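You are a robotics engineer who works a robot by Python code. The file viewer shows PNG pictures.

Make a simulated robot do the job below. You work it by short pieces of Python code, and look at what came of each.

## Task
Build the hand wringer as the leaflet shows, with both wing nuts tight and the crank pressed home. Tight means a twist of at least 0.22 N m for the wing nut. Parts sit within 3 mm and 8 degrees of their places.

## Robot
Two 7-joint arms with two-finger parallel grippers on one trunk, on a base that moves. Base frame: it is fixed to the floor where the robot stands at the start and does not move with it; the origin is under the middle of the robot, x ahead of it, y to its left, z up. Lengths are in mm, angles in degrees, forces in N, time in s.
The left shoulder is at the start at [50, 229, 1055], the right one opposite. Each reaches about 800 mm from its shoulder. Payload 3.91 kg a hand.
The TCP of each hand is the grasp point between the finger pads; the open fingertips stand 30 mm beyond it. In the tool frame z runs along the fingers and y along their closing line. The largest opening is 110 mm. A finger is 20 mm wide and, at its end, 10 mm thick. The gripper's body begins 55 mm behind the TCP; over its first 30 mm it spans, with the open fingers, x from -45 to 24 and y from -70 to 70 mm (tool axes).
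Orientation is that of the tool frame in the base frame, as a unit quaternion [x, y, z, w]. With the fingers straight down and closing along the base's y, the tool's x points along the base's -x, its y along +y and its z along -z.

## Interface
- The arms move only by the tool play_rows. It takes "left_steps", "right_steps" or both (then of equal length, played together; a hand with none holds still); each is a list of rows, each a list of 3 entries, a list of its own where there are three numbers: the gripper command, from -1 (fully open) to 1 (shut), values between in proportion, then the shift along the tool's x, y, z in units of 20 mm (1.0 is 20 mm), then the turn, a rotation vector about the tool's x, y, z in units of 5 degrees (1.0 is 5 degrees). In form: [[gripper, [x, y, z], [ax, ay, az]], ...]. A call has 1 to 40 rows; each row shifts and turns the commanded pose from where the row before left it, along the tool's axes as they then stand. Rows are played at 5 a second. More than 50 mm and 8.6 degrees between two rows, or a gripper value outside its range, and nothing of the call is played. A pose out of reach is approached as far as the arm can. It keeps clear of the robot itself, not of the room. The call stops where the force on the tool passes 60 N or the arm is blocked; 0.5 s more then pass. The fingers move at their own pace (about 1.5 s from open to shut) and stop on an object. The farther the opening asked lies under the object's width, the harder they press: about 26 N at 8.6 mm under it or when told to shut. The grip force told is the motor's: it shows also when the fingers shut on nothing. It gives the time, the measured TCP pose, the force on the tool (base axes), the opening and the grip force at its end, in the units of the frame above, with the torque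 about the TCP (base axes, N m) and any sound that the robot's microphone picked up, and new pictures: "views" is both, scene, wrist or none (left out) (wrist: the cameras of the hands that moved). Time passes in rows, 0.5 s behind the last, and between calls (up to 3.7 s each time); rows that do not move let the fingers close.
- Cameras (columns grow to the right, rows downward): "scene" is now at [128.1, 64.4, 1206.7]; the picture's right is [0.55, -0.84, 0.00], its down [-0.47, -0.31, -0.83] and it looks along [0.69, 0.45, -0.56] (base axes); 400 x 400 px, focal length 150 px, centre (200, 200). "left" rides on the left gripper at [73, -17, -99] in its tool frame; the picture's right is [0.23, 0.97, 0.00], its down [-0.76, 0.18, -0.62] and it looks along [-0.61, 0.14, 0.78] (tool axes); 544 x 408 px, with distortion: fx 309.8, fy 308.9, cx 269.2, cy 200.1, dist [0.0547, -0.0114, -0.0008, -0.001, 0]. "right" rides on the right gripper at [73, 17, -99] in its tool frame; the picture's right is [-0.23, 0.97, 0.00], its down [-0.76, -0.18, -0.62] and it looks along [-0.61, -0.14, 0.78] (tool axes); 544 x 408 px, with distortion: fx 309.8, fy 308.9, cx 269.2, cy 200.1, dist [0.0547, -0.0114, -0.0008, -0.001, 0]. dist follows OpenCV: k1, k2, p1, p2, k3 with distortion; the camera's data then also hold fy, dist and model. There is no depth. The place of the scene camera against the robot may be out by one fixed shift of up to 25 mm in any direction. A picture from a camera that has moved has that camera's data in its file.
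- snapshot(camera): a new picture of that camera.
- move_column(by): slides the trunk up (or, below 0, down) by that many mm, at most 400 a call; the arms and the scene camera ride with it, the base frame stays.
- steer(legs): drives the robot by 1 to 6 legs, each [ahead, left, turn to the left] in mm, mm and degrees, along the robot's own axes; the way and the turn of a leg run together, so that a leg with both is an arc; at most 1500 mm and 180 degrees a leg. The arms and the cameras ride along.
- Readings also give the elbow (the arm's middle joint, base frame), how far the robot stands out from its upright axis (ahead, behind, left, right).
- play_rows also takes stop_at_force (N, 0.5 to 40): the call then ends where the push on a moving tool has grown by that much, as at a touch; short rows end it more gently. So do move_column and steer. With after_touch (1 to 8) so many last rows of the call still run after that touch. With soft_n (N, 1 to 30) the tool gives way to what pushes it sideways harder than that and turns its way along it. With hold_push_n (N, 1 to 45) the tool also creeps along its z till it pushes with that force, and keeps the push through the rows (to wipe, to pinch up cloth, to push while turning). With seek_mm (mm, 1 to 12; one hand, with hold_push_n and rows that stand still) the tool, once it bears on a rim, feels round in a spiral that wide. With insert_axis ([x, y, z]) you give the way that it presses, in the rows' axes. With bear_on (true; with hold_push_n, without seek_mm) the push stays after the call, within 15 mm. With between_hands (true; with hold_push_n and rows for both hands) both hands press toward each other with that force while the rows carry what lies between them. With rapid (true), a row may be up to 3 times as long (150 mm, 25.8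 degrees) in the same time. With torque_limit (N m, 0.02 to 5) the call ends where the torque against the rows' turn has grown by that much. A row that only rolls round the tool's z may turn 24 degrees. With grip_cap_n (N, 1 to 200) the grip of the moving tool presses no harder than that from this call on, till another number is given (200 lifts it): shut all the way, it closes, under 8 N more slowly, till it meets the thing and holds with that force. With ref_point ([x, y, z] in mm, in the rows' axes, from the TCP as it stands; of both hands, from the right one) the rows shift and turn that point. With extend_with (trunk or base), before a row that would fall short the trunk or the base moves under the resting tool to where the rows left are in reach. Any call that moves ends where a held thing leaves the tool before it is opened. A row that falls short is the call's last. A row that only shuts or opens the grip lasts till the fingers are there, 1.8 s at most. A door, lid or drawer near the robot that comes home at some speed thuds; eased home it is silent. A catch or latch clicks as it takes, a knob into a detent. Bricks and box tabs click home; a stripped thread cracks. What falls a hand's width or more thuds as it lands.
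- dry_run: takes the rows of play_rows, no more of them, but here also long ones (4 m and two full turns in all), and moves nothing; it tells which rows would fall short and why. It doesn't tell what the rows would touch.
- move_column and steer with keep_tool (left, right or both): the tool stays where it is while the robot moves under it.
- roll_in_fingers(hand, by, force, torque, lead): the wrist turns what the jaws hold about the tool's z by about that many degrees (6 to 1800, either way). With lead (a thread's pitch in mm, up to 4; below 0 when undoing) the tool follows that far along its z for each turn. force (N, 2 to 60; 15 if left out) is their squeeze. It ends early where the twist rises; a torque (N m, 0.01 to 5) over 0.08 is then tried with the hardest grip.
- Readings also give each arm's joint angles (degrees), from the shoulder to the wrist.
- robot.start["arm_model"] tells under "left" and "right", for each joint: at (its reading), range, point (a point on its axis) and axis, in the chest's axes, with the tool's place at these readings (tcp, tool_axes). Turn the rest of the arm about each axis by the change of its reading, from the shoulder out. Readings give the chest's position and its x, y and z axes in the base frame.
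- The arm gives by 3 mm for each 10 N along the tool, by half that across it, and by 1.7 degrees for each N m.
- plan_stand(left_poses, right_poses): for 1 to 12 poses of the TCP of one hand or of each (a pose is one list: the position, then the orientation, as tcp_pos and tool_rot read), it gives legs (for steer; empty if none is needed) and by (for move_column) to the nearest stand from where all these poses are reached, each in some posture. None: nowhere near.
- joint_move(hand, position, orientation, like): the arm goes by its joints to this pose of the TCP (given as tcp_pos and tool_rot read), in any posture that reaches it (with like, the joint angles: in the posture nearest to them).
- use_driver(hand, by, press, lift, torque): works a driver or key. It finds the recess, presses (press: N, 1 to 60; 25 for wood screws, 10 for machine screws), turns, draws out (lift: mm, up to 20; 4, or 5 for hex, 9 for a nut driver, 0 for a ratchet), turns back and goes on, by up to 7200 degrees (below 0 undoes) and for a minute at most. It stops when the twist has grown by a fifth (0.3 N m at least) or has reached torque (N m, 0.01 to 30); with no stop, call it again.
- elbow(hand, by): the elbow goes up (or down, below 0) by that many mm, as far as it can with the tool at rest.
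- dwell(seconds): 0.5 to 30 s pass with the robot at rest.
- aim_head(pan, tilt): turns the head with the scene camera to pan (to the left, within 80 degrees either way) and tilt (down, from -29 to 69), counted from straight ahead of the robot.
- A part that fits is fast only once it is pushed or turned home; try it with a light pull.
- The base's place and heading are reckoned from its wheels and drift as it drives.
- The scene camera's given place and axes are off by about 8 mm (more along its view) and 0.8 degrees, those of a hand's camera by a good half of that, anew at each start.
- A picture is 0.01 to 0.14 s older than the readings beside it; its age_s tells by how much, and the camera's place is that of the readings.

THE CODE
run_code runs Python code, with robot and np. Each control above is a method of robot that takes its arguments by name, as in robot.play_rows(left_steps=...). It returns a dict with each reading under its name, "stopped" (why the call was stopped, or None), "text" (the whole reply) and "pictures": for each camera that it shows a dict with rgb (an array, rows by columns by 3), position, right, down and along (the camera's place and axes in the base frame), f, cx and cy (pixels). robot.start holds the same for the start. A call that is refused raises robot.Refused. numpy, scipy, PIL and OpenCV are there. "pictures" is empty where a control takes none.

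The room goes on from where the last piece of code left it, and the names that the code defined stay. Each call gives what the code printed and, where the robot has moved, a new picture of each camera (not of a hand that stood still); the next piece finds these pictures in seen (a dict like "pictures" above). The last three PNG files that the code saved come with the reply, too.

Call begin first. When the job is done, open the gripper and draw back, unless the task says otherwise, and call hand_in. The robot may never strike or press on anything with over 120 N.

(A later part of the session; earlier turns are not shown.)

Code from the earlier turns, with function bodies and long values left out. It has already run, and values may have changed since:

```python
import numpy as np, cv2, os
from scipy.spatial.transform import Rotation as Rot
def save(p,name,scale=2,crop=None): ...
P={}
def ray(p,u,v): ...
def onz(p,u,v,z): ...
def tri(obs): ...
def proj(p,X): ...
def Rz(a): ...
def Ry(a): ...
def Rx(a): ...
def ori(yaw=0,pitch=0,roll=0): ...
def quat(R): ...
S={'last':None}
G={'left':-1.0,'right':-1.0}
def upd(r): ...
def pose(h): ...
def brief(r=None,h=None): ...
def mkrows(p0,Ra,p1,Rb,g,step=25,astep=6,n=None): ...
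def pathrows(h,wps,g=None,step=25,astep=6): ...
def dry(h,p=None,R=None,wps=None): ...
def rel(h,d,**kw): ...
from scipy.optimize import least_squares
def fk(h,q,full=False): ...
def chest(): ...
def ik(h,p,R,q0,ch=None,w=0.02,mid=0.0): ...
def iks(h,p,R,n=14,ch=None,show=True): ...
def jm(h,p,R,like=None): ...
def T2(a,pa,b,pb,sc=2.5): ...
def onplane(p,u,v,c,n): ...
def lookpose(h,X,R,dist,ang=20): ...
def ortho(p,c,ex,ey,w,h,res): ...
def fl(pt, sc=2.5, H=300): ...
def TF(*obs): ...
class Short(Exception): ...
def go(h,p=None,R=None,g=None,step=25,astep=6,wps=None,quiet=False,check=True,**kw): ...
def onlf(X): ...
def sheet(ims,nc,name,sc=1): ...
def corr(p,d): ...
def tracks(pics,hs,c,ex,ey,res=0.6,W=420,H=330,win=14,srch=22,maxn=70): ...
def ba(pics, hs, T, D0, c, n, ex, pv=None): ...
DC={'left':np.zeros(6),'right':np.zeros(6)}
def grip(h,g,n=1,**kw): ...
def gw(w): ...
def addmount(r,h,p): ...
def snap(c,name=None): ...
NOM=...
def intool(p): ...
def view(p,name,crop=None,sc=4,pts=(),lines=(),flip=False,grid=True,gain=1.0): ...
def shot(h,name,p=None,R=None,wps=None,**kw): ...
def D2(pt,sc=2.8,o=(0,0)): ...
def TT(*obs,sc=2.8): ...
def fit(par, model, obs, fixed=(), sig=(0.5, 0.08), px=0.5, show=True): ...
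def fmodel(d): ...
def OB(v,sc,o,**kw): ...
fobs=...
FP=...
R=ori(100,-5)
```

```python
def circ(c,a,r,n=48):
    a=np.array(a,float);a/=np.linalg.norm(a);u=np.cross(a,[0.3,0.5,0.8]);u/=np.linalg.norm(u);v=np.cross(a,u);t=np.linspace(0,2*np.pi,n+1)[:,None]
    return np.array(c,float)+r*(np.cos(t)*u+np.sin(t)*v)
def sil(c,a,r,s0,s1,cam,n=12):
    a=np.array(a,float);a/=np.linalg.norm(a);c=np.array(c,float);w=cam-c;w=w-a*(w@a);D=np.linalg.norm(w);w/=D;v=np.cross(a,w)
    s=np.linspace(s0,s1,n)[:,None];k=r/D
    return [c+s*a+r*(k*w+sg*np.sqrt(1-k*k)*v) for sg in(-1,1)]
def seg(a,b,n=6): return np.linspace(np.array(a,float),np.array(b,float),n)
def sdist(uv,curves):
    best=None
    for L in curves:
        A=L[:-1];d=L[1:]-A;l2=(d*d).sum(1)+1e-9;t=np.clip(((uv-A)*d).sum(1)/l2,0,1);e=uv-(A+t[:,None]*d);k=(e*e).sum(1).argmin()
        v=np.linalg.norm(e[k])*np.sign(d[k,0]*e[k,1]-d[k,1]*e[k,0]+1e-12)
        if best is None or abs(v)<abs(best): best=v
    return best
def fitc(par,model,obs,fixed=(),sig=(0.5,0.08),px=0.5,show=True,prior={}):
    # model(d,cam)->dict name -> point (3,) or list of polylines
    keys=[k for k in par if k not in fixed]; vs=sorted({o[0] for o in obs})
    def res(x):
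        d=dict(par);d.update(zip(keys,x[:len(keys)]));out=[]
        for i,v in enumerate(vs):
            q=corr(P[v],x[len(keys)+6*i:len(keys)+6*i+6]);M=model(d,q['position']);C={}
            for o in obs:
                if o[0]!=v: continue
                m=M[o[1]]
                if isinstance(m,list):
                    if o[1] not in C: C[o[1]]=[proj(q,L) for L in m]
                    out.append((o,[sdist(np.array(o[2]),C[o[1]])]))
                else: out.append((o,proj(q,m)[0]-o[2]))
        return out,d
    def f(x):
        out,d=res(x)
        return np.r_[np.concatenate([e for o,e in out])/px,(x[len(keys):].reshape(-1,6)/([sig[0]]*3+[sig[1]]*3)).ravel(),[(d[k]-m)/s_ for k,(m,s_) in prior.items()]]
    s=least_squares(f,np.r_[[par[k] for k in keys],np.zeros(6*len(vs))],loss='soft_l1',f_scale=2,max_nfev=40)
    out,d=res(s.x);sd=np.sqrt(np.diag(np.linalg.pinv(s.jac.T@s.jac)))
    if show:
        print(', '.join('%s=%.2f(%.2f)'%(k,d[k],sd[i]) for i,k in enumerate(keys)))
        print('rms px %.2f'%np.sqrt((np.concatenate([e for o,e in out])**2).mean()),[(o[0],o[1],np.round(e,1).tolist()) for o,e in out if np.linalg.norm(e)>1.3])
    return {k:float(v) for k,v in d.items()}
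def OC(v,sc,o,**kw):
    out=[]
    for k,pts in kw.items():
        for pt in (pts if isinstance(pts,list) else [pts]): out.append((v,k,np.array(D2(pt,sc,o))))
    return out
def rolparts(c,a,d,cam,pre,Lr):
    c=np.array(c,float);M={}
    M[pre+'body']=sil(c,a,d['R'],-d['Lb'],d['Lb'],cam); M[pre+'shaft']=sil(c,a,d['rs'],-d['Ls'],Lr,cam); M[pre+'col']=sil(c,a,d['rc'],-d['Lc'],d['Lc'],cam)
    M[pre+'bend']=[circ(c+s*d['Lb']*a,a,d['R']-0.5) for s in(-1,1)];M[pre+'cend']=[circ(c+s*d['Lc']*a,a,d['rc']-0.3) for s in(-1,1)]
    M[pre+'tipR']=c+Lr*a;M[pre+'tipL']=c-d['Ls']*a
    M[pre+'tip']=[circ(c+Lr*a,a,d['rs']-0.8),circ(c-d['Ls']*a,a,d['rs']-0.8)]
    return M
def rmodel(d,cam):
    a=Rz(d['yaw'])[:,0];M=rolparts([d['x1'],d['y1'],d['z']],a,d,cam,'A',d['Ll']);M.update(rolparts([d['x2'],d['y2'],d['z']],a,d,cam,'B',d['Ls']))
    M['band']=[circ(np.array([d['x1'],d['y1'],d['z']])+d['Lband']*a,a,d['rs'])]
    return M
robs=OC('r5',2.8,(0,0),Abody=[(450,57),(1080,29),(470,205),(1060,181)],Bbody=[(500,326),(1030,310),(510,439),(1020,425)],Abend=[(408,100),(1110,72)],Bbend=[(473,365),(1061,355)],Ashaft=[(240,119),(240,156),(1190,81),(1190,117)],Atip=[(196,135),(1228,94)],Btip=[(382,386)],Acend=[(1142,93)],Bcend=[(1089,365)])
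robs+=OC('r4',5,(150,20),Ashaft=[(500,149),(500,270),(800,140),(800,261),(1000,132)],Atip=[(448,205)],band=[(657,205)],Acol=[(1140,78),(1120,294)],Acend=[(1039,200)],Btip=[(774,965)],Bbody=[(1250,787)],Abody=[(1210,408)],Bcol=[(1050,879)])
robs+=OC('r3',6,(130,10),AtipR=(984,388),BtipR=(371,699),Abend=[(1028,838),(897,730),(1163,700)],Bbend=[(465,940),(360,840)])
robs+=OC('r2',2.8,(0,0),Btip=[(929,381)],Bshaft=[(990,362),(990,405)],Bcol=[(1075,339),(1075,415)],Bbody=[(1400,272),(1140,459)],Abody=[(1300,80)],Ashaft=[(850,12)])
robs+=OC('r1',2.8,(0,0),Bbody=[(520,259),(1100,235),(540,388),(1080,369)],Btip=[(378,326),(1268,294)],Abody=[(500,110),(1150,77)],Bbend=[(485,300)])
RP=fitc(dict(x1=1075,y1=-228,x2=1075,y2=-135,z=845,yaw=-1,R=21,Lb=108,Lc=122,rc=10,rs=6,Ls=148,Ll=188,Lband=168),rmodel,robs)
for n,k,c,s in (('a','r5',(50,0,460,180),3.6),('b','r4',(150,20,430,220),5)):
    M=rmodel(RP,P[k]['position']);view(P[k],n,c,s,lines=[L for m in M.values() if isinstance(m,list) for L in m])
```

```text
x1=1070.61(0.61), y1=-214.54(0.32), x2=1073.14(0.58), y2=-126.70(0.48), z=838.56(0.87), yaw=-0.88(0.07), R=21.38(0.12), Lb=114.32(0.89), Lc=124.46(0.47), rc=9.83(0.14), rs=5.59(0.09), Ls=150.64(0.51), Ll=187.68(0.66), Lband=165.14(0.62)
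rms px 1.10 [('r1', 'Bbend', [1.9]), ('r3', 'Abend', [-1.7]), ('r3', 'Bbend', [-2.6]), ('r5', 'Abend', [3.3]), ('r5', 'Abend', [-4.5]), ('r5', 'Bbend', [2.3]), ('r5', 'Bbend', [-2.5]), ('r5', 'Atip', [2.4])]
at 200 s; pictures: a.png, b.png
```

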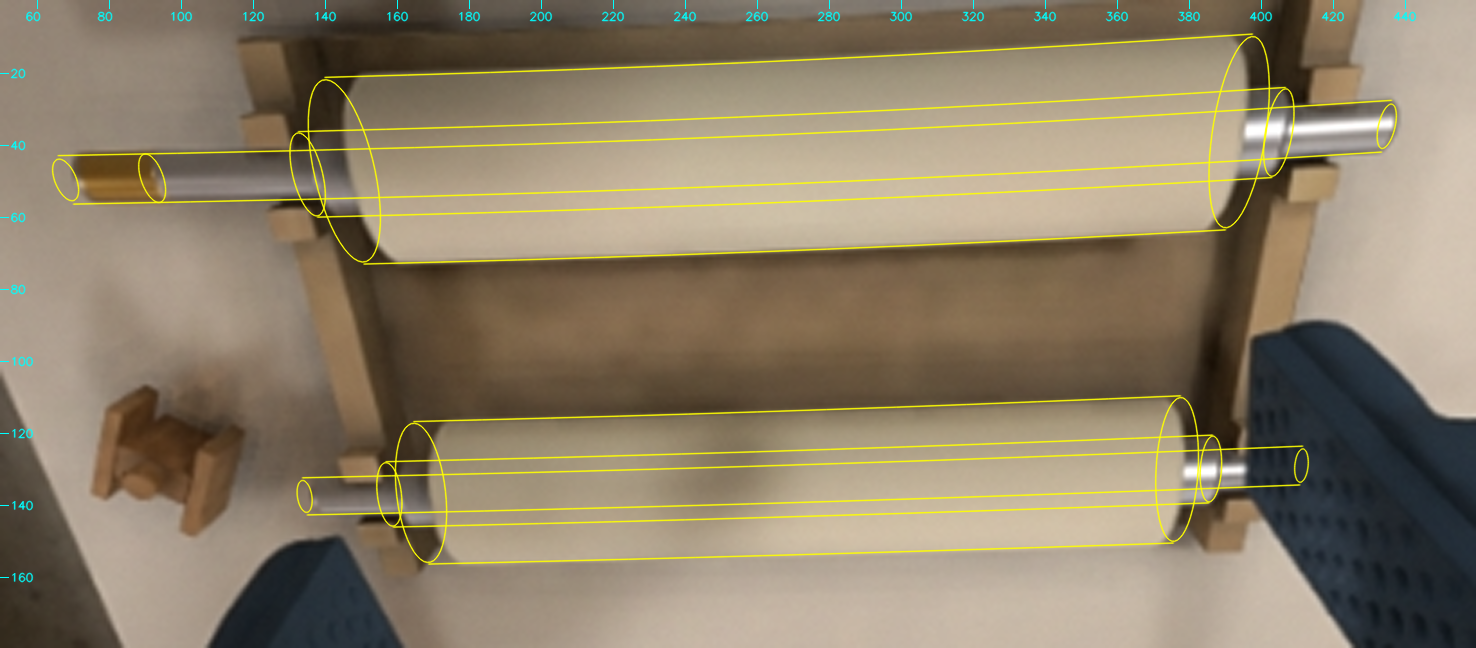

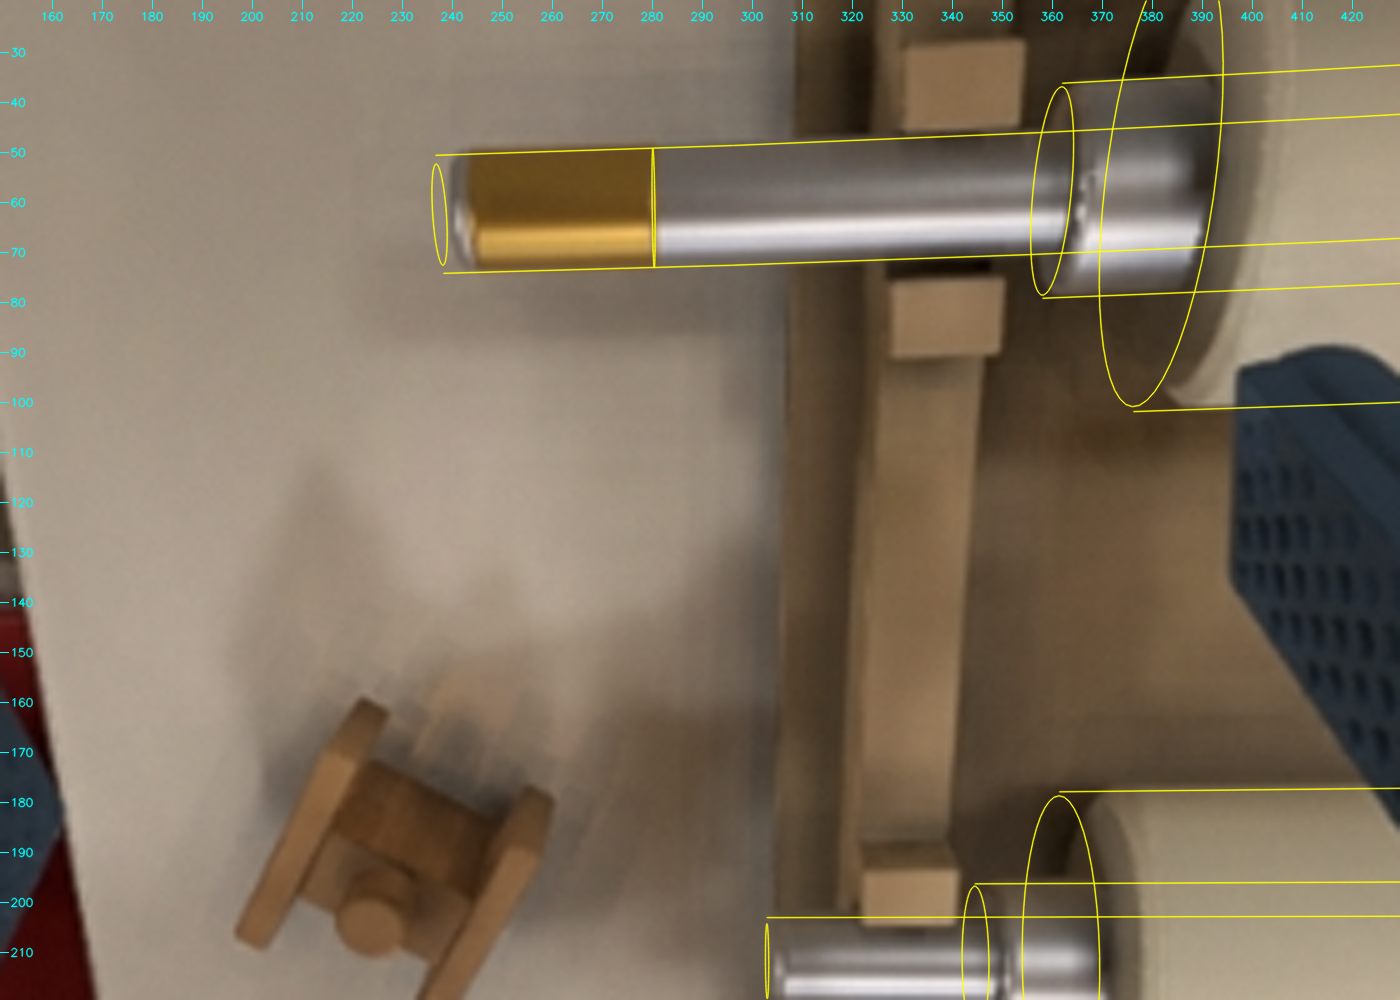

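```python
def arc(c,a,r,cam,half=100,n=25):
    a=np.array(a,float);a/=np.linalg.norm(a);c=np.array(c,float);w=cam-c;w=w-a*(w@a);w/=np.linalg.norm(w);v=np.cross(a,w);t=np.radians(np.linspace(-half,half,n))[:,None]
    return c+r*(np.cos(t)*w+np.sin(t)*v)
def rolparts(c,a,d,cam,pre,Lr):
    c=np.array(c,float);M={}
    M[pre+'body']=sil(c,a,d['R'],-d['Lb'],d['Lb'],cam); M[pre+'shaft']=sil(c,a,d['rs'],-d['Ls'],Lr,cam); M[pre+'col']=sil(c,a,d['rc'],-d['Lc'],d['Lc'],cam)
    M[pre+'bend']=[arc(c+s*d['Lb']*a,a,d['R']-1,cam) for s in(-1,1)];M[pre+'cend']=[arc(c+s*d['Lc']*a,a,d['rc']-0.5,cam) for s in(-1,1)]
    M[pre+'tipR']=c+Lr*a;M[pre+'tipL']=c-d['Ls']*a
    M[pre+'tip']=[arc(c+Lr*a,a,d['rs']-0.8,cam),arc(c-d['Ls']*a,a,d['rs']-0.8,cam)]
    return M
robs=[o for o in robs if not(o[0]=='r4' and o[1]=='Acend')]+OC('r4',5,(150,20),Acend=[(1072,200)],Bcend=[(1000,965)],Abend=[(1250,200)])
RP=fitc(dict(x1=1072,y1=-214,x2=1073,y2=-127,z=840,yaw=-1,R=21,Lb=108,Lc=122,rc=10,rs=5.6,Ls=148,Ll=185,Lband=165),rmodel,robs)
for n,k,c,s in (('a','r5',(50,0,460,180),3.6),('b','r4',(150,20,430,220),5)):
    M=rmodel(RP,P[k]['position']);view(P[k],n,c,s,lines=[L for m in M.values() if isinstance(m,list) for L in m])
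```

```text
x1=1069.54(0.51), y1=-214.09(0.33), x2=1071.04(0.49), y2=-124.33(0.44), z=833.66(0.64), yaw=-0.97(0.07), R=21.84(0.11), Lb=109.55(0.31), Lc=123.42(0.34), rc=10.03(0.14), rs=5.71(0.10), Ls=151.33(0.39), Ll=186.84(0.52), Lband=165.22(0.52)
rms px 1.15 [('r3', 'Bbend', [-8.6])]
at 200 s; pictures: a.png, b.png
```

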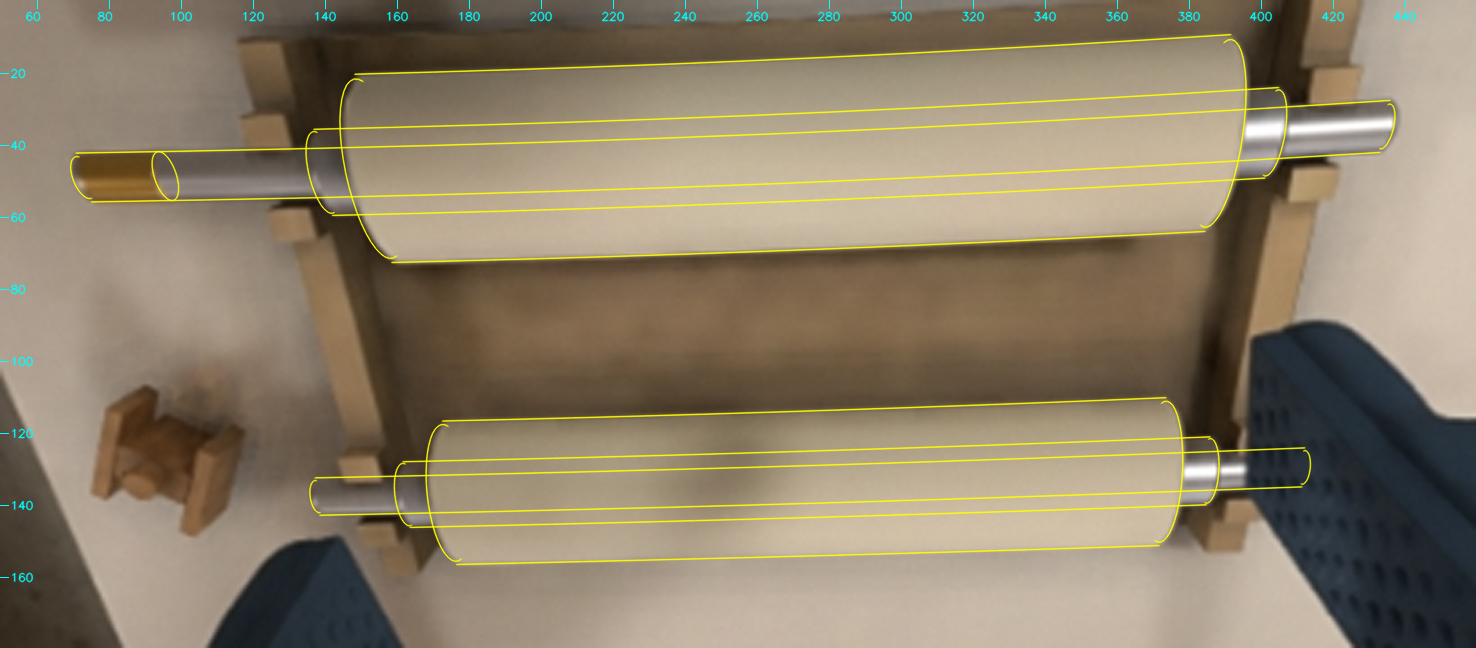

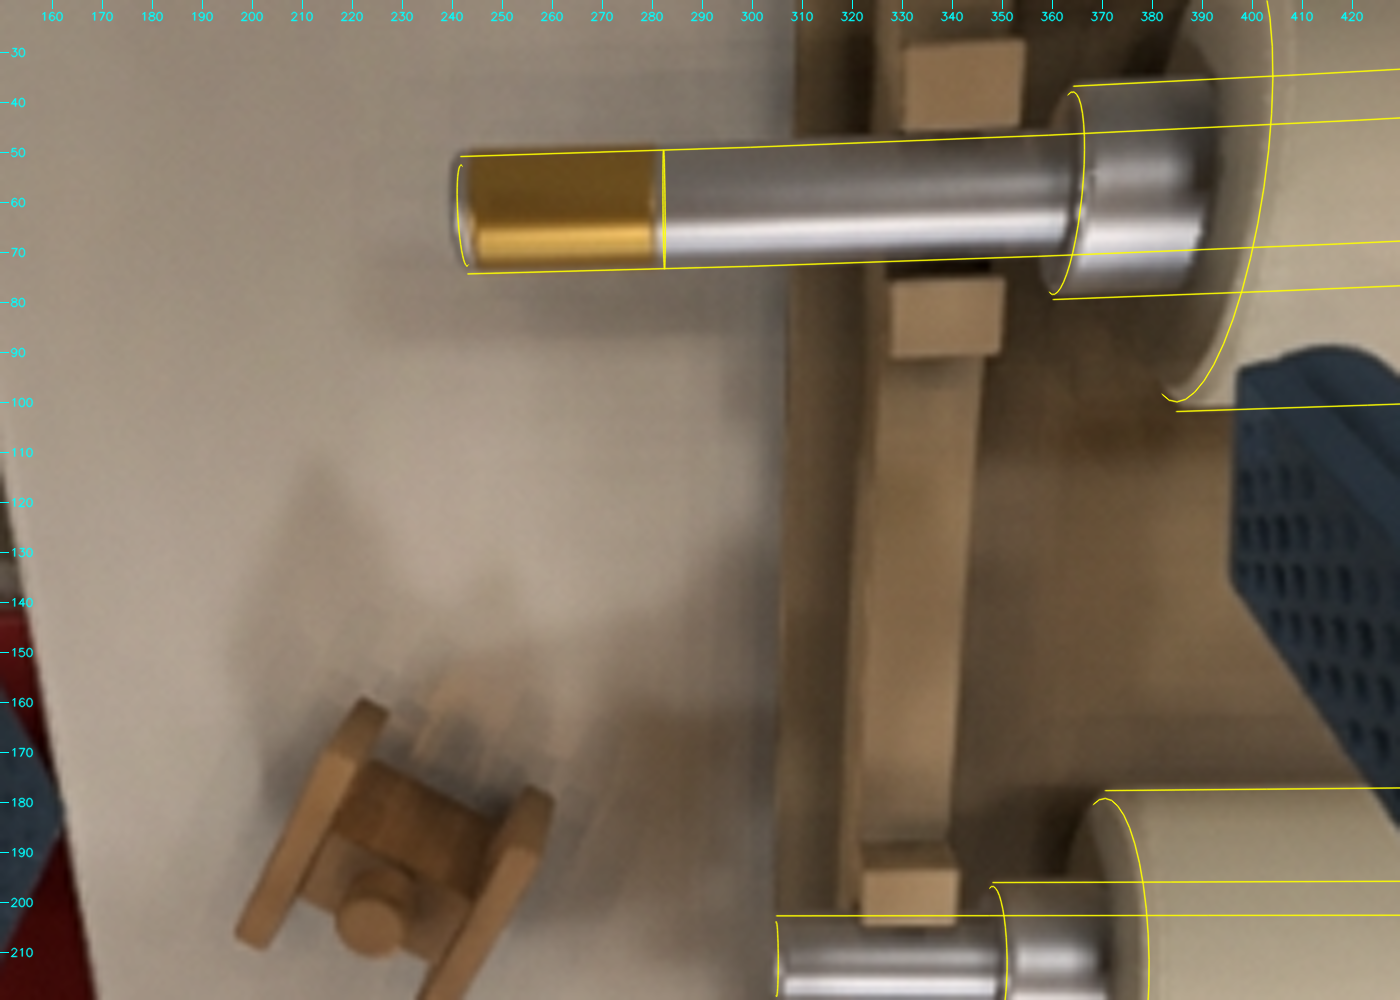

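```python
EST={}
def _rd(r,h): return np.array(r[h+'_tcp_pos'],float),Rot.from_quat(r[h+'_tool_rot']).as_matrix()
def reset_est(h,r=None):
    p,R=_rd(r or S['last'],h); EST[h]=dict(p=p,R=R,v=0.3,last=p.copy(),lastcam=None)
def fuse(h,p,R,mv=0.3):
    E=EST[h];dp=p-E['p'];dr=Rot.from_matrix(R@E['R'].T).as_rotvec()
    if np.linalg.norm(dp)>2.8 or np.degrees(np.linalg.norm(dr))>0.7: E['v']+=4
    K=E['v']/(E['v']+mv);E['p']=E['p']+K*dp;E['R']=Rot.from_rotvec(K*dr).as_matrix()@E['R'];E['v']*=1-K
    return dp
def upd(r,moved=None):
    # moved: {hand:(p,R)} expected poses; 'all' when the whole robot moved
    S['last']=r
    for h in('left','right'):
        if h not in EST or moved=='all': reset_est(h,r);continue
        E=EST[h]
        if moved and h in moved:
            if moved[h] is None or r.get('stopped'): reset_est(h,r);continue
            p1,R1=moved[h];ang=np.degrees(np.linalg.norm(Rot.from_matrix(R1@E['R'].T).as_rotvec()))
            E['v']+=(0.004*np.linalg.norm(p1-E['p']))**2+(0.01*ang)**2+0.003;E['p']=np.array(p1,float);E['R']=R1
        p,R=_rd(r,h)
        if np.abs(p-E['last']).max()>0.05: E['inn']=fuse(h,p,R);E['last']=p
    return r
def pose(h): return EST[h]['p'].copy(),EST[h]['R'].copy()
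def endpose(h,rows):
    p,R=pose(h)
    for g,d,a in rows: p=p+R@np.array(d)*20;R=R@Rot.from_rotvec(np.radians(np.array(a,float)*5)).as_matrix()
    return p,R
def play(h,rows,**kw):
    e=endpose(h,rows); soft=any(k in kw for k in('soft_n','hold_push_n','ref_point','extend_with'))
    r=robot.play_rows(**{h+'_steps':rows},**kw);G[h]=rows[-1][0]
    return upd(r,{h:None if soft or 'out of reach' in r['text'] else e})
def go(h,p=None,R=None,g=None,step=25,astep=6,wps=None,quiet=False,check=True,**kw):
    wps=wps or [(p,R)]
    if check:
        rows=pathrows(h,wps,step=40,astep=8)
        if len(rows)>40: rows=pathrows(h,wps,step=100,astep=20)
        t=robot.dry_run(**{h+'_steps':rows})['text']
        if 'short' in t: raise Short(t)
    if g is not None: G[h]=g
    rows=pathrows(h,wps,None,step,astep)
    for i in range(0,len(rows),40):
        r=play(h,rows[i:i+40],**kw)
        if r['stopped']: break
    if not quiet or r['stopped'] or 'out of reach' in r['text']: brief(r,h)
    return r
def grip(h,g,n=1,**kw): return play(h,[[float(g),[0,0,0],[0,0,0]]]*n,**kw)
def jm(h,p,R,like=None):
    kw={} if like is None else {'like':[float(x) for x in like]}
    r=upd(robot.joint_move(hand=h,position=[float(x) for x in p],orientation=quat(R),**kw),{h:None}); brief(r,h); return r
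for h in NOM:
    u,_,vt=np.linalg.svd(NOM[h][1]);NOM[h]=(NOM[h][0],u@vt)
def snap(c,name=None):
    r=robot.snapshot(camera=c); p0=r['pictures'][c]; p0['cam']=c
    if c in DC:
        B=np.stack([p0['right'],p0['down'],p0['along']],1);u,_,vt=np.linalg.svd(B);R=u@vt@NOM[c][1].T;t=np.array(p0['position'])-R@NOM[c][0]
        E=EST[c]
        if E['lastcam'] is None or np.abs(t-E['lastcam']).max()>0.05: E['cinn']=fuse(c,t,R);E['lastcam']=t
        q=dict(p0);q['position']=E['p']+E['R']@NOM[c][0];q['right'],q['down'],q['along']=(E['R']@NOM[c][1]).T
        p=corr(q,DC[c]);p['tool']=pose(c)
    else: p=dict(p0)
    p['raw']=p0
    if name: P[name]=p
    return p
upd(S['last'],'all')
for i in range(8):
    rel('right',[(-1)**i*3,0,0],quiet=True,check=False);snap('right');snap('left')
    print(EST['right']['p'],EST['right'].get('inn'),EST['right']['cinn'],'|',EST['left']['p'],EST['left'].get('inn'),EST['left']['cinn'])
for yaw in (0,180):
    for pp in ([1075,-214,851],[1075,65,923],[1075,65,1100]):
        print(yaw,pp,ik('right',pp,ori(yaw-1,0),np.array(S['last']['right_joint angles'])+[0,0,0,0,0,0,90-yaw]))
```

```text
[1070.04 -197.66 1061.56] [ 2.4 -0.7 -0.5] [ 0.11 -0.92  0.33] | [ 558.39 -261.19 1119.49] [-0.1  0.  -0.1] [-0.47  0.62 -0.77]
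[1066.33 -197.5  1061.61] [-1.94  1.06  0.14] [-1.06 -0.53  0.09] | [ 558.31 -261.13 1119.39] [ 0.01 -0.21  0.11] [-0.43  0.55 -0.65]
[1069.5  -197.74 1061.54] [ 1.07 -0.4  -0.21] [-0.13 -1.17 -0.23] | [ 558.36 -261.12 1119.4 ] [ 0.39 -0.27  0.41] [-0.13  0.4  -0.38]
[1066.53 -197.63 1061.85] [0.7  0.74 1.46] [-0.55  0.06  0.88] | [ 558.32 -261.12 1119.38] [ 0.04 -0.28  0.2 ] [-0.4   0.37 -0.45]
[1069.33 -197.57 1061.97] [-0.73  0.83  0.35] [-1.1  -0.32  0.77] | [ 558.35 -261.11 1119.39] [ 0.38 -0.28  0.42] [-0.09  0.37 -0.34]
[1066.39 -197.64 1061.81] [ 0.47  0.17 -0.47] [ 0.18 -0.94 -1.23] | [ 558.33 -261.1  1119.37] [ 0.05 -0.29  0.21] [-0.28  0.45 -0.43]
[1069.22 -197.77 1061.82] [-0.39 -0.66 -0.21] [-1.61 -0.82  0.4 ] | [ 558.35 -261.1  1119.38] [ 0.37 -0.3   0.43] [-0.1   0.34 -0.32]
[1066.25 -197.8  1061.87] [ 0.08 -0.43 -0.12] [0.36 0.17 0.7 ] | [ 558.34 -261.1  1119.37] [ 0.15 -0.3   0.22] [-0.29  0.33 -0.42]
0 [1075, -214, 851] (array([  33.43,   26.48,  -65.03,  127.21,   44.93, -111.6 ,  171.  ]), np.float64(0.04259166941983302), np.float64(1.0000000000040359))
0 [1075, 65, 923] (array([  94.81,   13.15, -111.88,   65.99,  103.19,  -73.15,  140.88]), np.float64(0.018144504889507578), np.float64(31.124835208767536))
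0 [1075, 65, 1100] (array([ 110.08,   13.24, -104.16,   62.86,  111.56,  -90.91,  138.26]), np.float64(0.021740507601560377), np.float64(24.093340687163476))
180 [1075, -214, 851] (array([  88.84,   24.54, -119.08,  127.2 ,   70.22,  -67.55,   17.8 ]), np.float64(0.01551185445600522), np.float64(16.802519418689073))
180 [1075, 65, 923] (array([  94.76,   13.17, -111.79,   65.97,  103.12,  -73.2 ,  -39.13]), np.float64(0.01846757035445926), np.float64(35.21128623420779))
180 [1075, 65, 1100] (array([ 110.01,   13.25, -104.02,   62.84,  111.44,  -90.98,  -41.73]), np.float64(0.02201599962757053), np.float64(24.02097536850286))
at 204 s; pictures: scene
```

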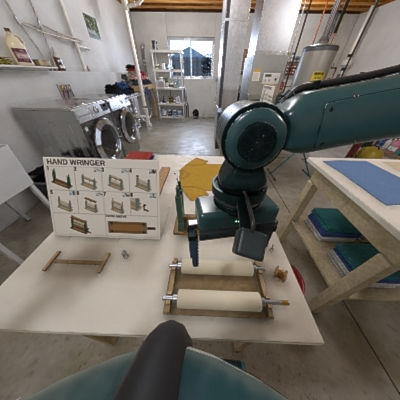

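```python
FY=FP['yaw']
def F(x,y,z): return Rz(FP['yaw'])@np.array([x,y,0.])+[FP['x'],FP['y'],z+FP['dz']]
go('right',[1070,-214,1000],ori(180+RP['yaw'],0),g=gw(66))
r=upd(robot.aim_head(pan=-15,tilt=42));p=r['pictures']['scene']
pr,Rr=pose('right')
L=[[pr+Rr@[x,17,-70],pr+Rr@[x,17,-180]] for x in (73,100,125)]+[[pr+Rr@[60,17,z],pr+Rr@[130,17,z]] for z in (-80,-100,-150)]
view(p,'a',(100,60,360,320),4,lines=L)
```

```text
right p [1070.6, -213.9, 1000.4] z [0.0, 0.006, -1.0] y [-0.016, -1.0, -0.006] F [0.1, 0.3, -0.4] T [0.0, 0.02, -0.01] w 65.8 g 0.1 q [104.7, 28.5, -100.7, 133.6, 96.6, -78.5, 14.0]
  > right joints allow a turn about the tool's z of: [160.0, -180.0]
at 208 s; pictures: scene, right, a.png
```

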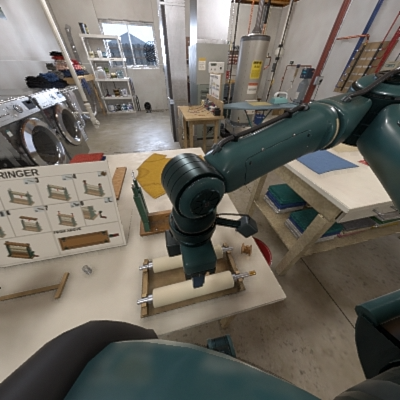

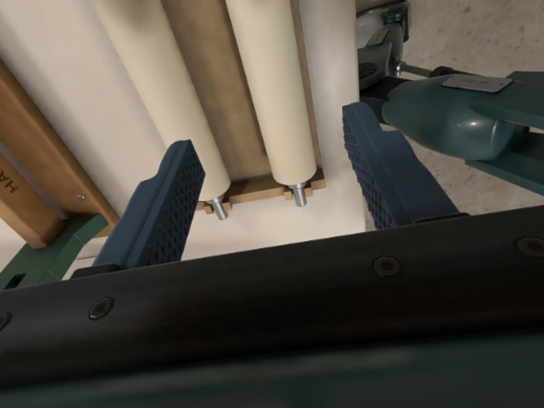

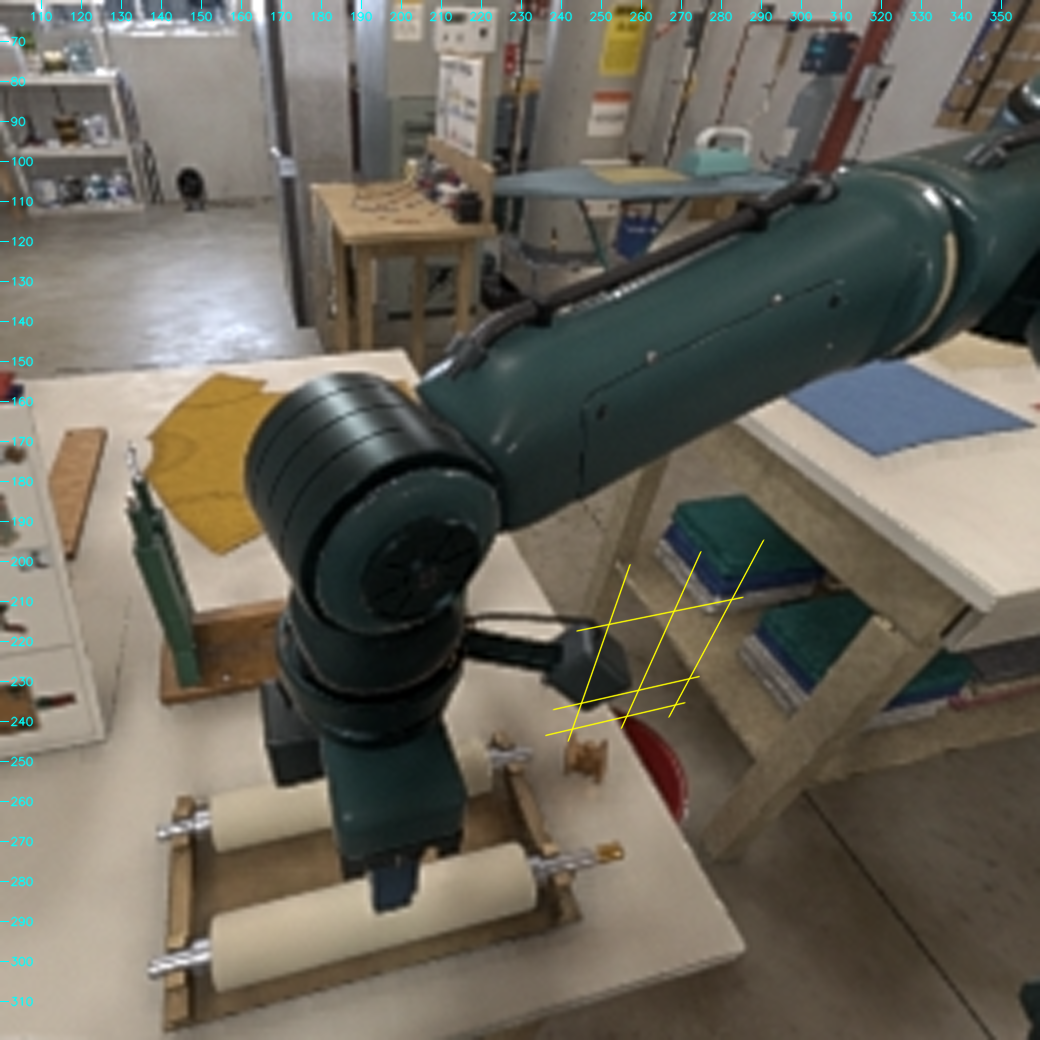

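```python
Rg=ori(180+RP['yaw'],0); ax=Rz(RP['yaw'])[:,0]
cA=np.array([RP['x1'],RP['y1'],RP['z']])
go('right',cA+[0,0,70],Rg,quiet=True)
go('right',cA+[0,0,17],Rg,step=8,stop_at_force=8)
grip('right',1,3);upd(robot.dwell(seconds=1));brief(h='right');print(pose('right')[0])
```

```text
right p [1070.4, -214.0, 850.6] z [0.0, 0.004, -1.0] y [-0.016, -1.0, -0.004] F [-0.6, 0.6, 0.0] T [0.0, -0.01, -0.02] w 65.8 g 0.0 q [86.9, 23.8, -117.8, 126.0, 69.4, -68.8, 17.8]
  > right joints allow a turn about the tool's z of: [180.0, -200.0]
right p [1069.0, -214.5, 850.6] z [0.002, -0.002, -1.0] y [-0.016, -1.0, 0.002] F [-1.4, -1.9, -0.3] T [-0.01, 0.0, 0.0] w 43.4 g 26.0 q [86.9, 23.8, -117.7, 126.0, 69.7, -68.7, 17.6]
[1069.62 -214.18  850.63]
at 214 s; pictures: scene, right
```

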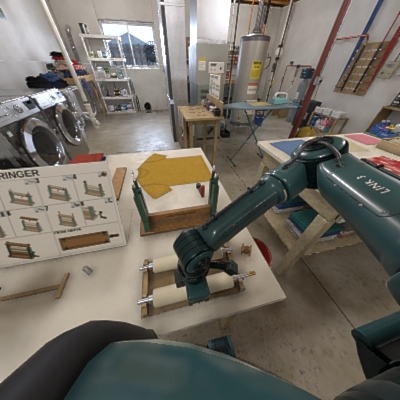

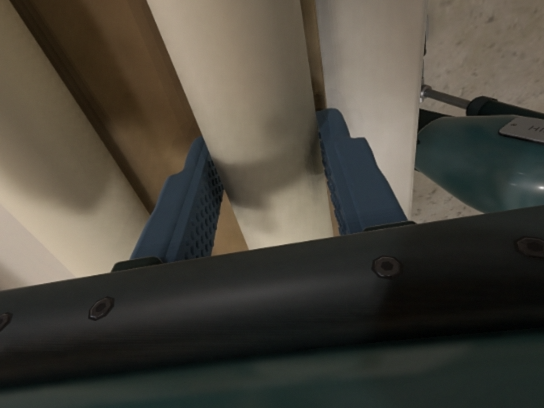

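```python
def FT(h,t=1.0):
    r=upd(robot.dwell(seconds=t));return np.array(r[h+'_force']),np.array(r[h+'_ft_torque'])
rel('right',[0,0,30],step=6)
print(FT('right'))
rel('right',[0,0,100],step=15);print(FT('right',2))
r=upd(robot.aim_head(pan=-5,tilt=38));view(r['pictures']['scene'],'a',(100,60,360,320),4)
```

```text
right p [1071.2, -212.8, 879.3] z [0.0, -0.0, -1.0] y [-0.016, -1.0, 0.0] F [0.9, 0.0, -7.6] T [0.0, -0.01, 0.0] w 43.4 g 25.4 q [90.1, 24.9, -114.7, 128.6, 74.1, -70.9, 17.3]
  > right joints allow a turn about the tool's z of: [160.0, -190.0]
(array([-0.4,  0.7, -7.3]), array([ 0.02, -0.02, -0.01]))
right p [1069.1, -213.8, 979.9] z [0.0, -0.0, -1.0] y [-0.016, -1.0, 0.0] F [-0.2, -0.9, -7.3] T [-0.02, 0.02, -0.02] w 43.4 g 25.9 q [101.4, 27.9, -102.9, 133.2, 92.4, -77.6, 14.7]
  > right joints allow a turn about the tool's z of: [160.0, -180.0]
(array([ 0.4, -0.9, -6.5]), array([0.  , 0.05, 0.04]))
at 222 s; pictures: scene, right, a.png
```

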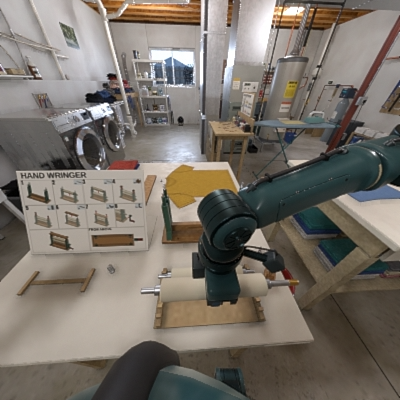

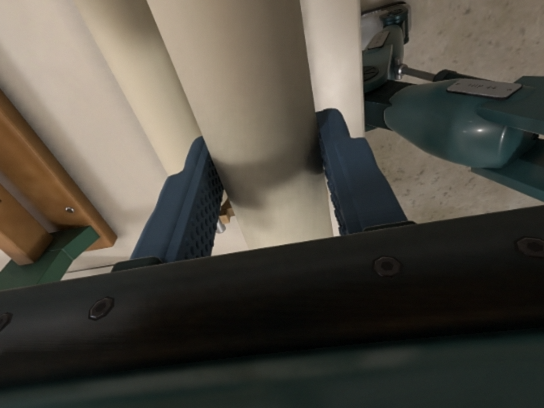

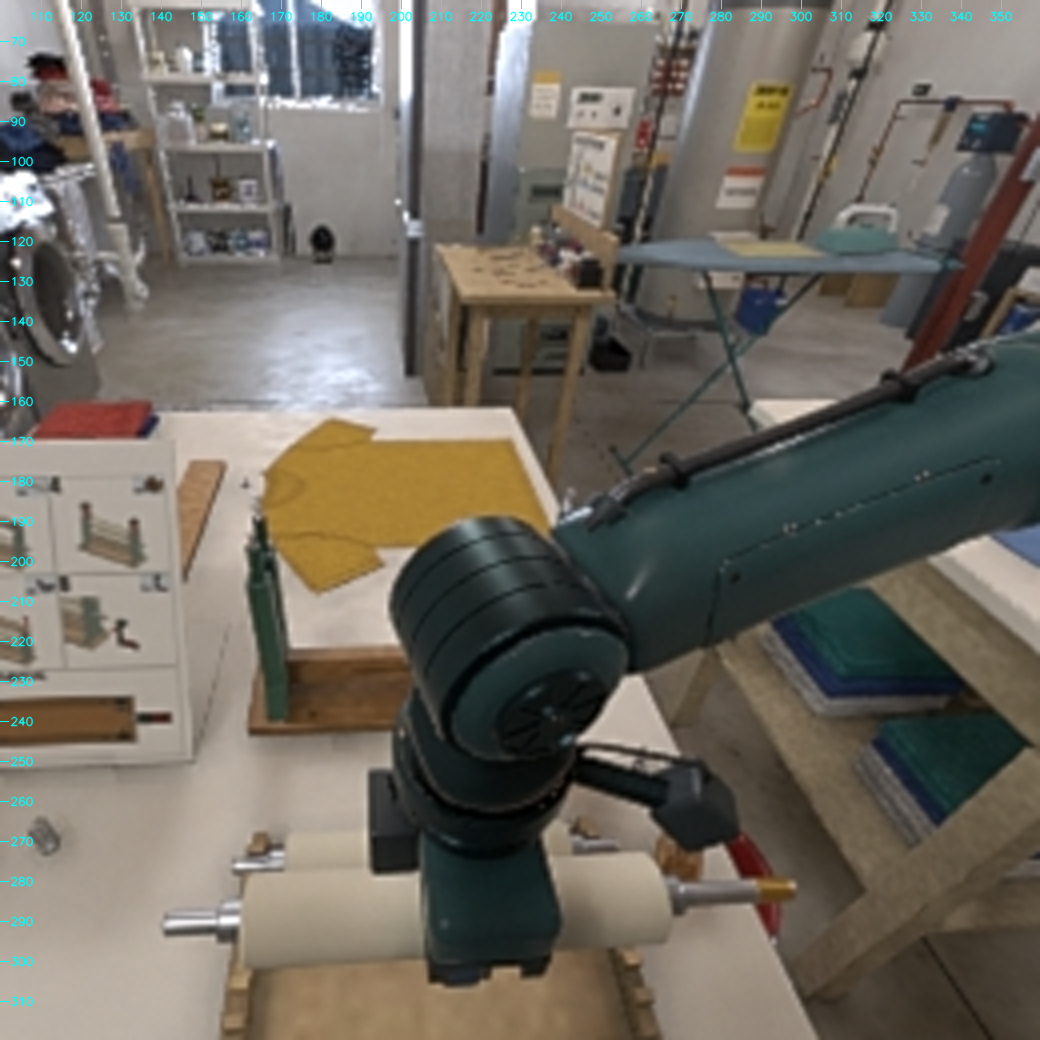

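```python
Rf=ori(180+FP['yaw'],0)
go('right',wps=[([1070,-200,1095],Rf),(F(0,0,1095),Rf)],step=20)
R=ori(88,45);pp=lookpose('left',F(-122,0,1015),R,235,ang=24);print(pp)
go('left',wps=[([760,-200,1130],ori(90,20)),([900,-100,1110],R),(pp,R)])
p=snap('left','o1');view(p,'a',(0,0,544,290),2.8,gain=1.2)
```

```text
right p [1074.5, 66.8, 1096.0] z [-0.002, -0.002, -1.0] y [-0.016, -1.0, 0.002] F [0.2, 0.1, -8.2] T [0.03, -0.01, -0.04] w 43.4 g 25.8 q [104.7, 13.8, -95.6, 62.7, 103.6, -94.7, -40.4]
  > right joints allow a turn about the tool's z of: [230.0, -130.0]
[ 959.7   -28.79 1080.22]
Traceback (most recent call last):
  File "code41", line 5, in <module>
    go('left',wps=[([760,-200,1130],ori(90,20)),([900,-100,1110],R),(pp,R)])
    ~~^^^^^^^^^^^^^^^^^^^^^^^^^^^^^^^^^^^^^^^^^^^^^^^^^^^^^^^^^^^^^^^^^^^^^^
  File "code37", line 39, in go
    if 'short' in t: raise Short(t)
                     ^^^^^^^^^^^^^^
Short: left hand would fall short: row 6, 7, 8, 9, 10, 11 (row 6: joint 4 at its end (1 is at the shoulder); short by 35.0 mm and 4.0 degrees; another posture of the arm reaches the last pose; with extend_with the robot looks for a place from which the rows are in reach)
at 226 s; pictures: scene, right
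```

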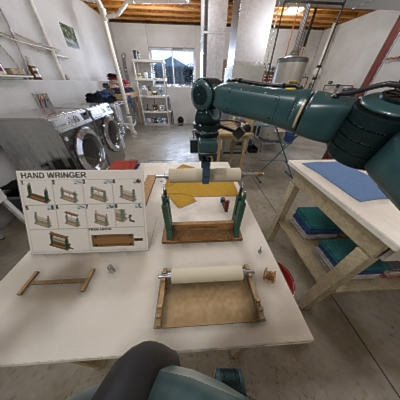

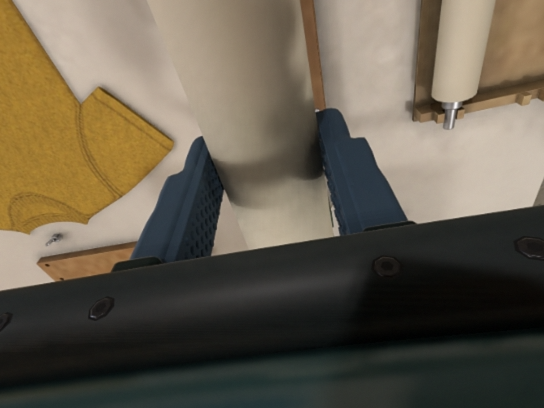

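```python
go('left',wps=[([680,-100,1130],ori(90,10)),([860,-40,1110],ori(90,30)),(pp,R)])
p=snap('left','o1');view(p,'a',(0,0,544,290),2.8,gain=1.2)
```

```text
left p [961.0, -27.8, 1080.7] z [0.029, 0.702, -0.711] y [-0.999, 0.036, -0.005] F [0.5, 0.1, 0.3] T [0.0, 0.01, -0.01] w 109.9 g 0.0 q [89.5, 25.8, -83.4, 121.1, 48.0, -96.2, 88.6]
  > left joints allow a turn about the tool's z of: [300.0, -110.0]
at 232 s; pictures: scene, left, a.png
```

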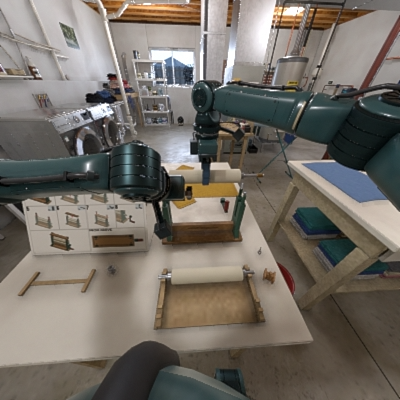

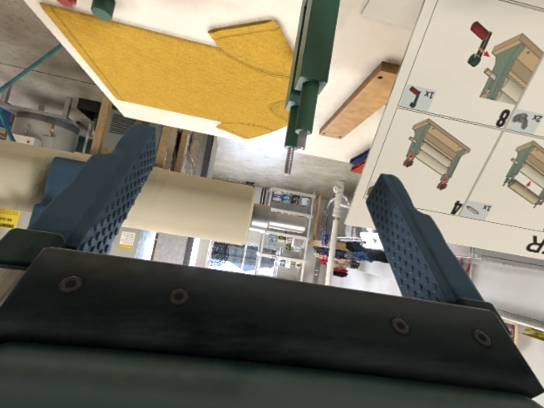

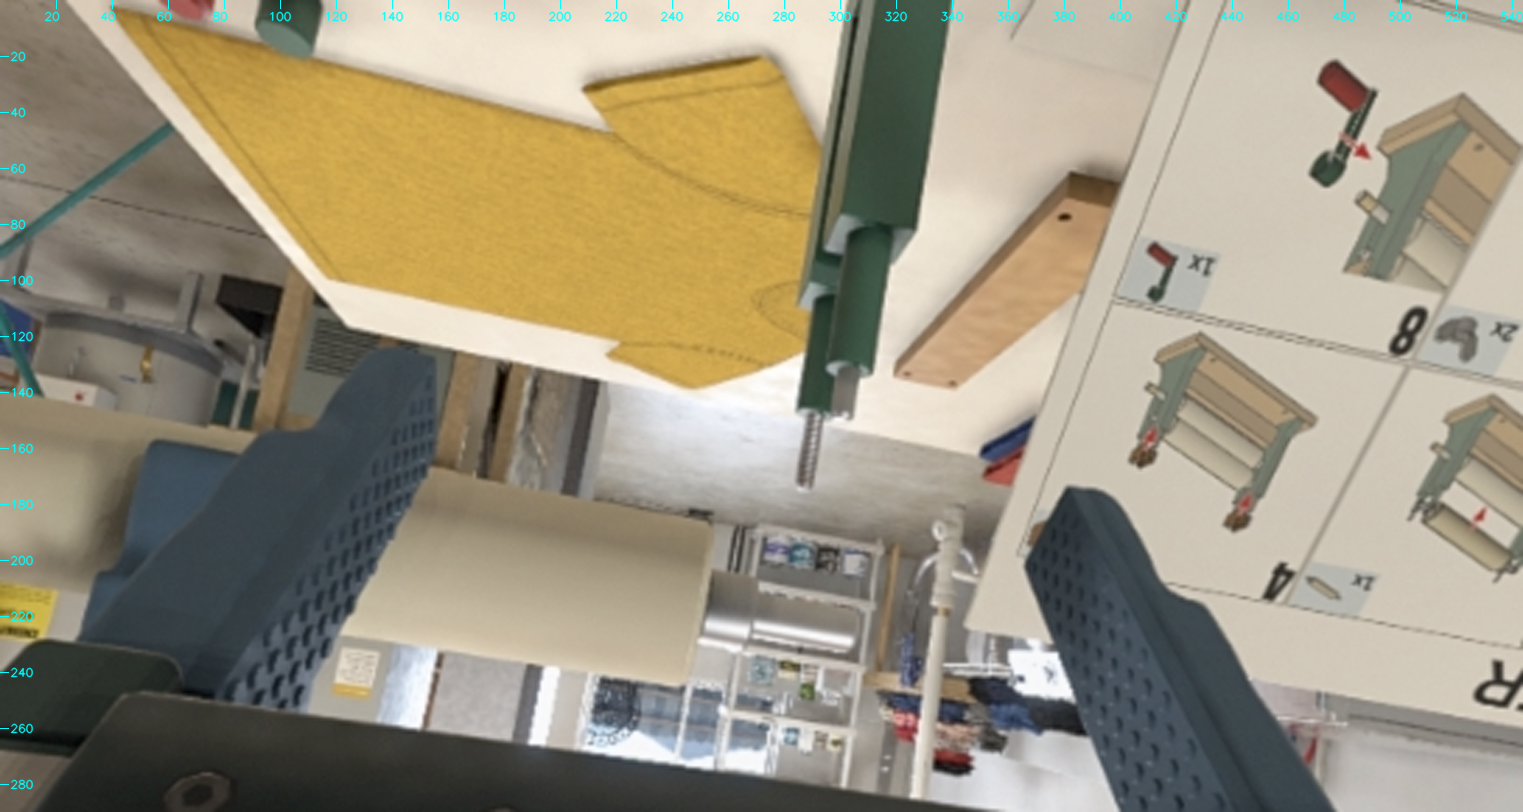

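```python
def flines(d=None):
    d=d or FP;M=fmodel(d);L=[]
    for s in 'LR':
        for f in 'FB':
            for o in 'oi':
                t=M[s+f+o+'top'];L.append([t-[0,0,80],t,M[s+f+o+'ch1'],M[s+f+o+'ch0'],M[s+f+o+'bot']])
            L.append([M[s+f+'otop'],M[s+f+'itop']]);L.append([M[s+f+'och1'],M[s+f+'ich1']])
            L.append(circ(M[s+f+'tip'],[0,0,1],2.5,12))
    return [np.array(l) for l in L]
def rlines(c,a,cam,Lr):
    return [L for m in rolparts(c,a,RP,cam,'',Lr).values() if isinstance(m,list) for L in m]
go('right',F(0,0,1014),Rf,step=10,stop_at_force=6)
p=snap('left','o2');pr,Rr=pose('right')
view(p,'a',(200,30,380,180),7,gain=1.2,lines=flines()+rlines(pr+Rr@[0,0,17],Rr[:,0],p['position'],RP['Ll']))
view(p,'b',(200,30,380,180),7,gain=1.2)
```

```text
right p [1072.8, 66.4, 1012.9] z [-0.0, -0.002, -1.0] y [-0.018, -1.0, 0.002] F [0.4, 0.2, -7.3] T [-0.05, -0.02, -0.01] w 43.4 g 25.3 q [95.9, 14.9, -97.7, 66.5, 97.7, -86.6, -38.1]
  > right joints allow a turn about the tool's z of: [210.0, -130.0]
at 236 s; pictures: scene, right, a.png, b.png
```

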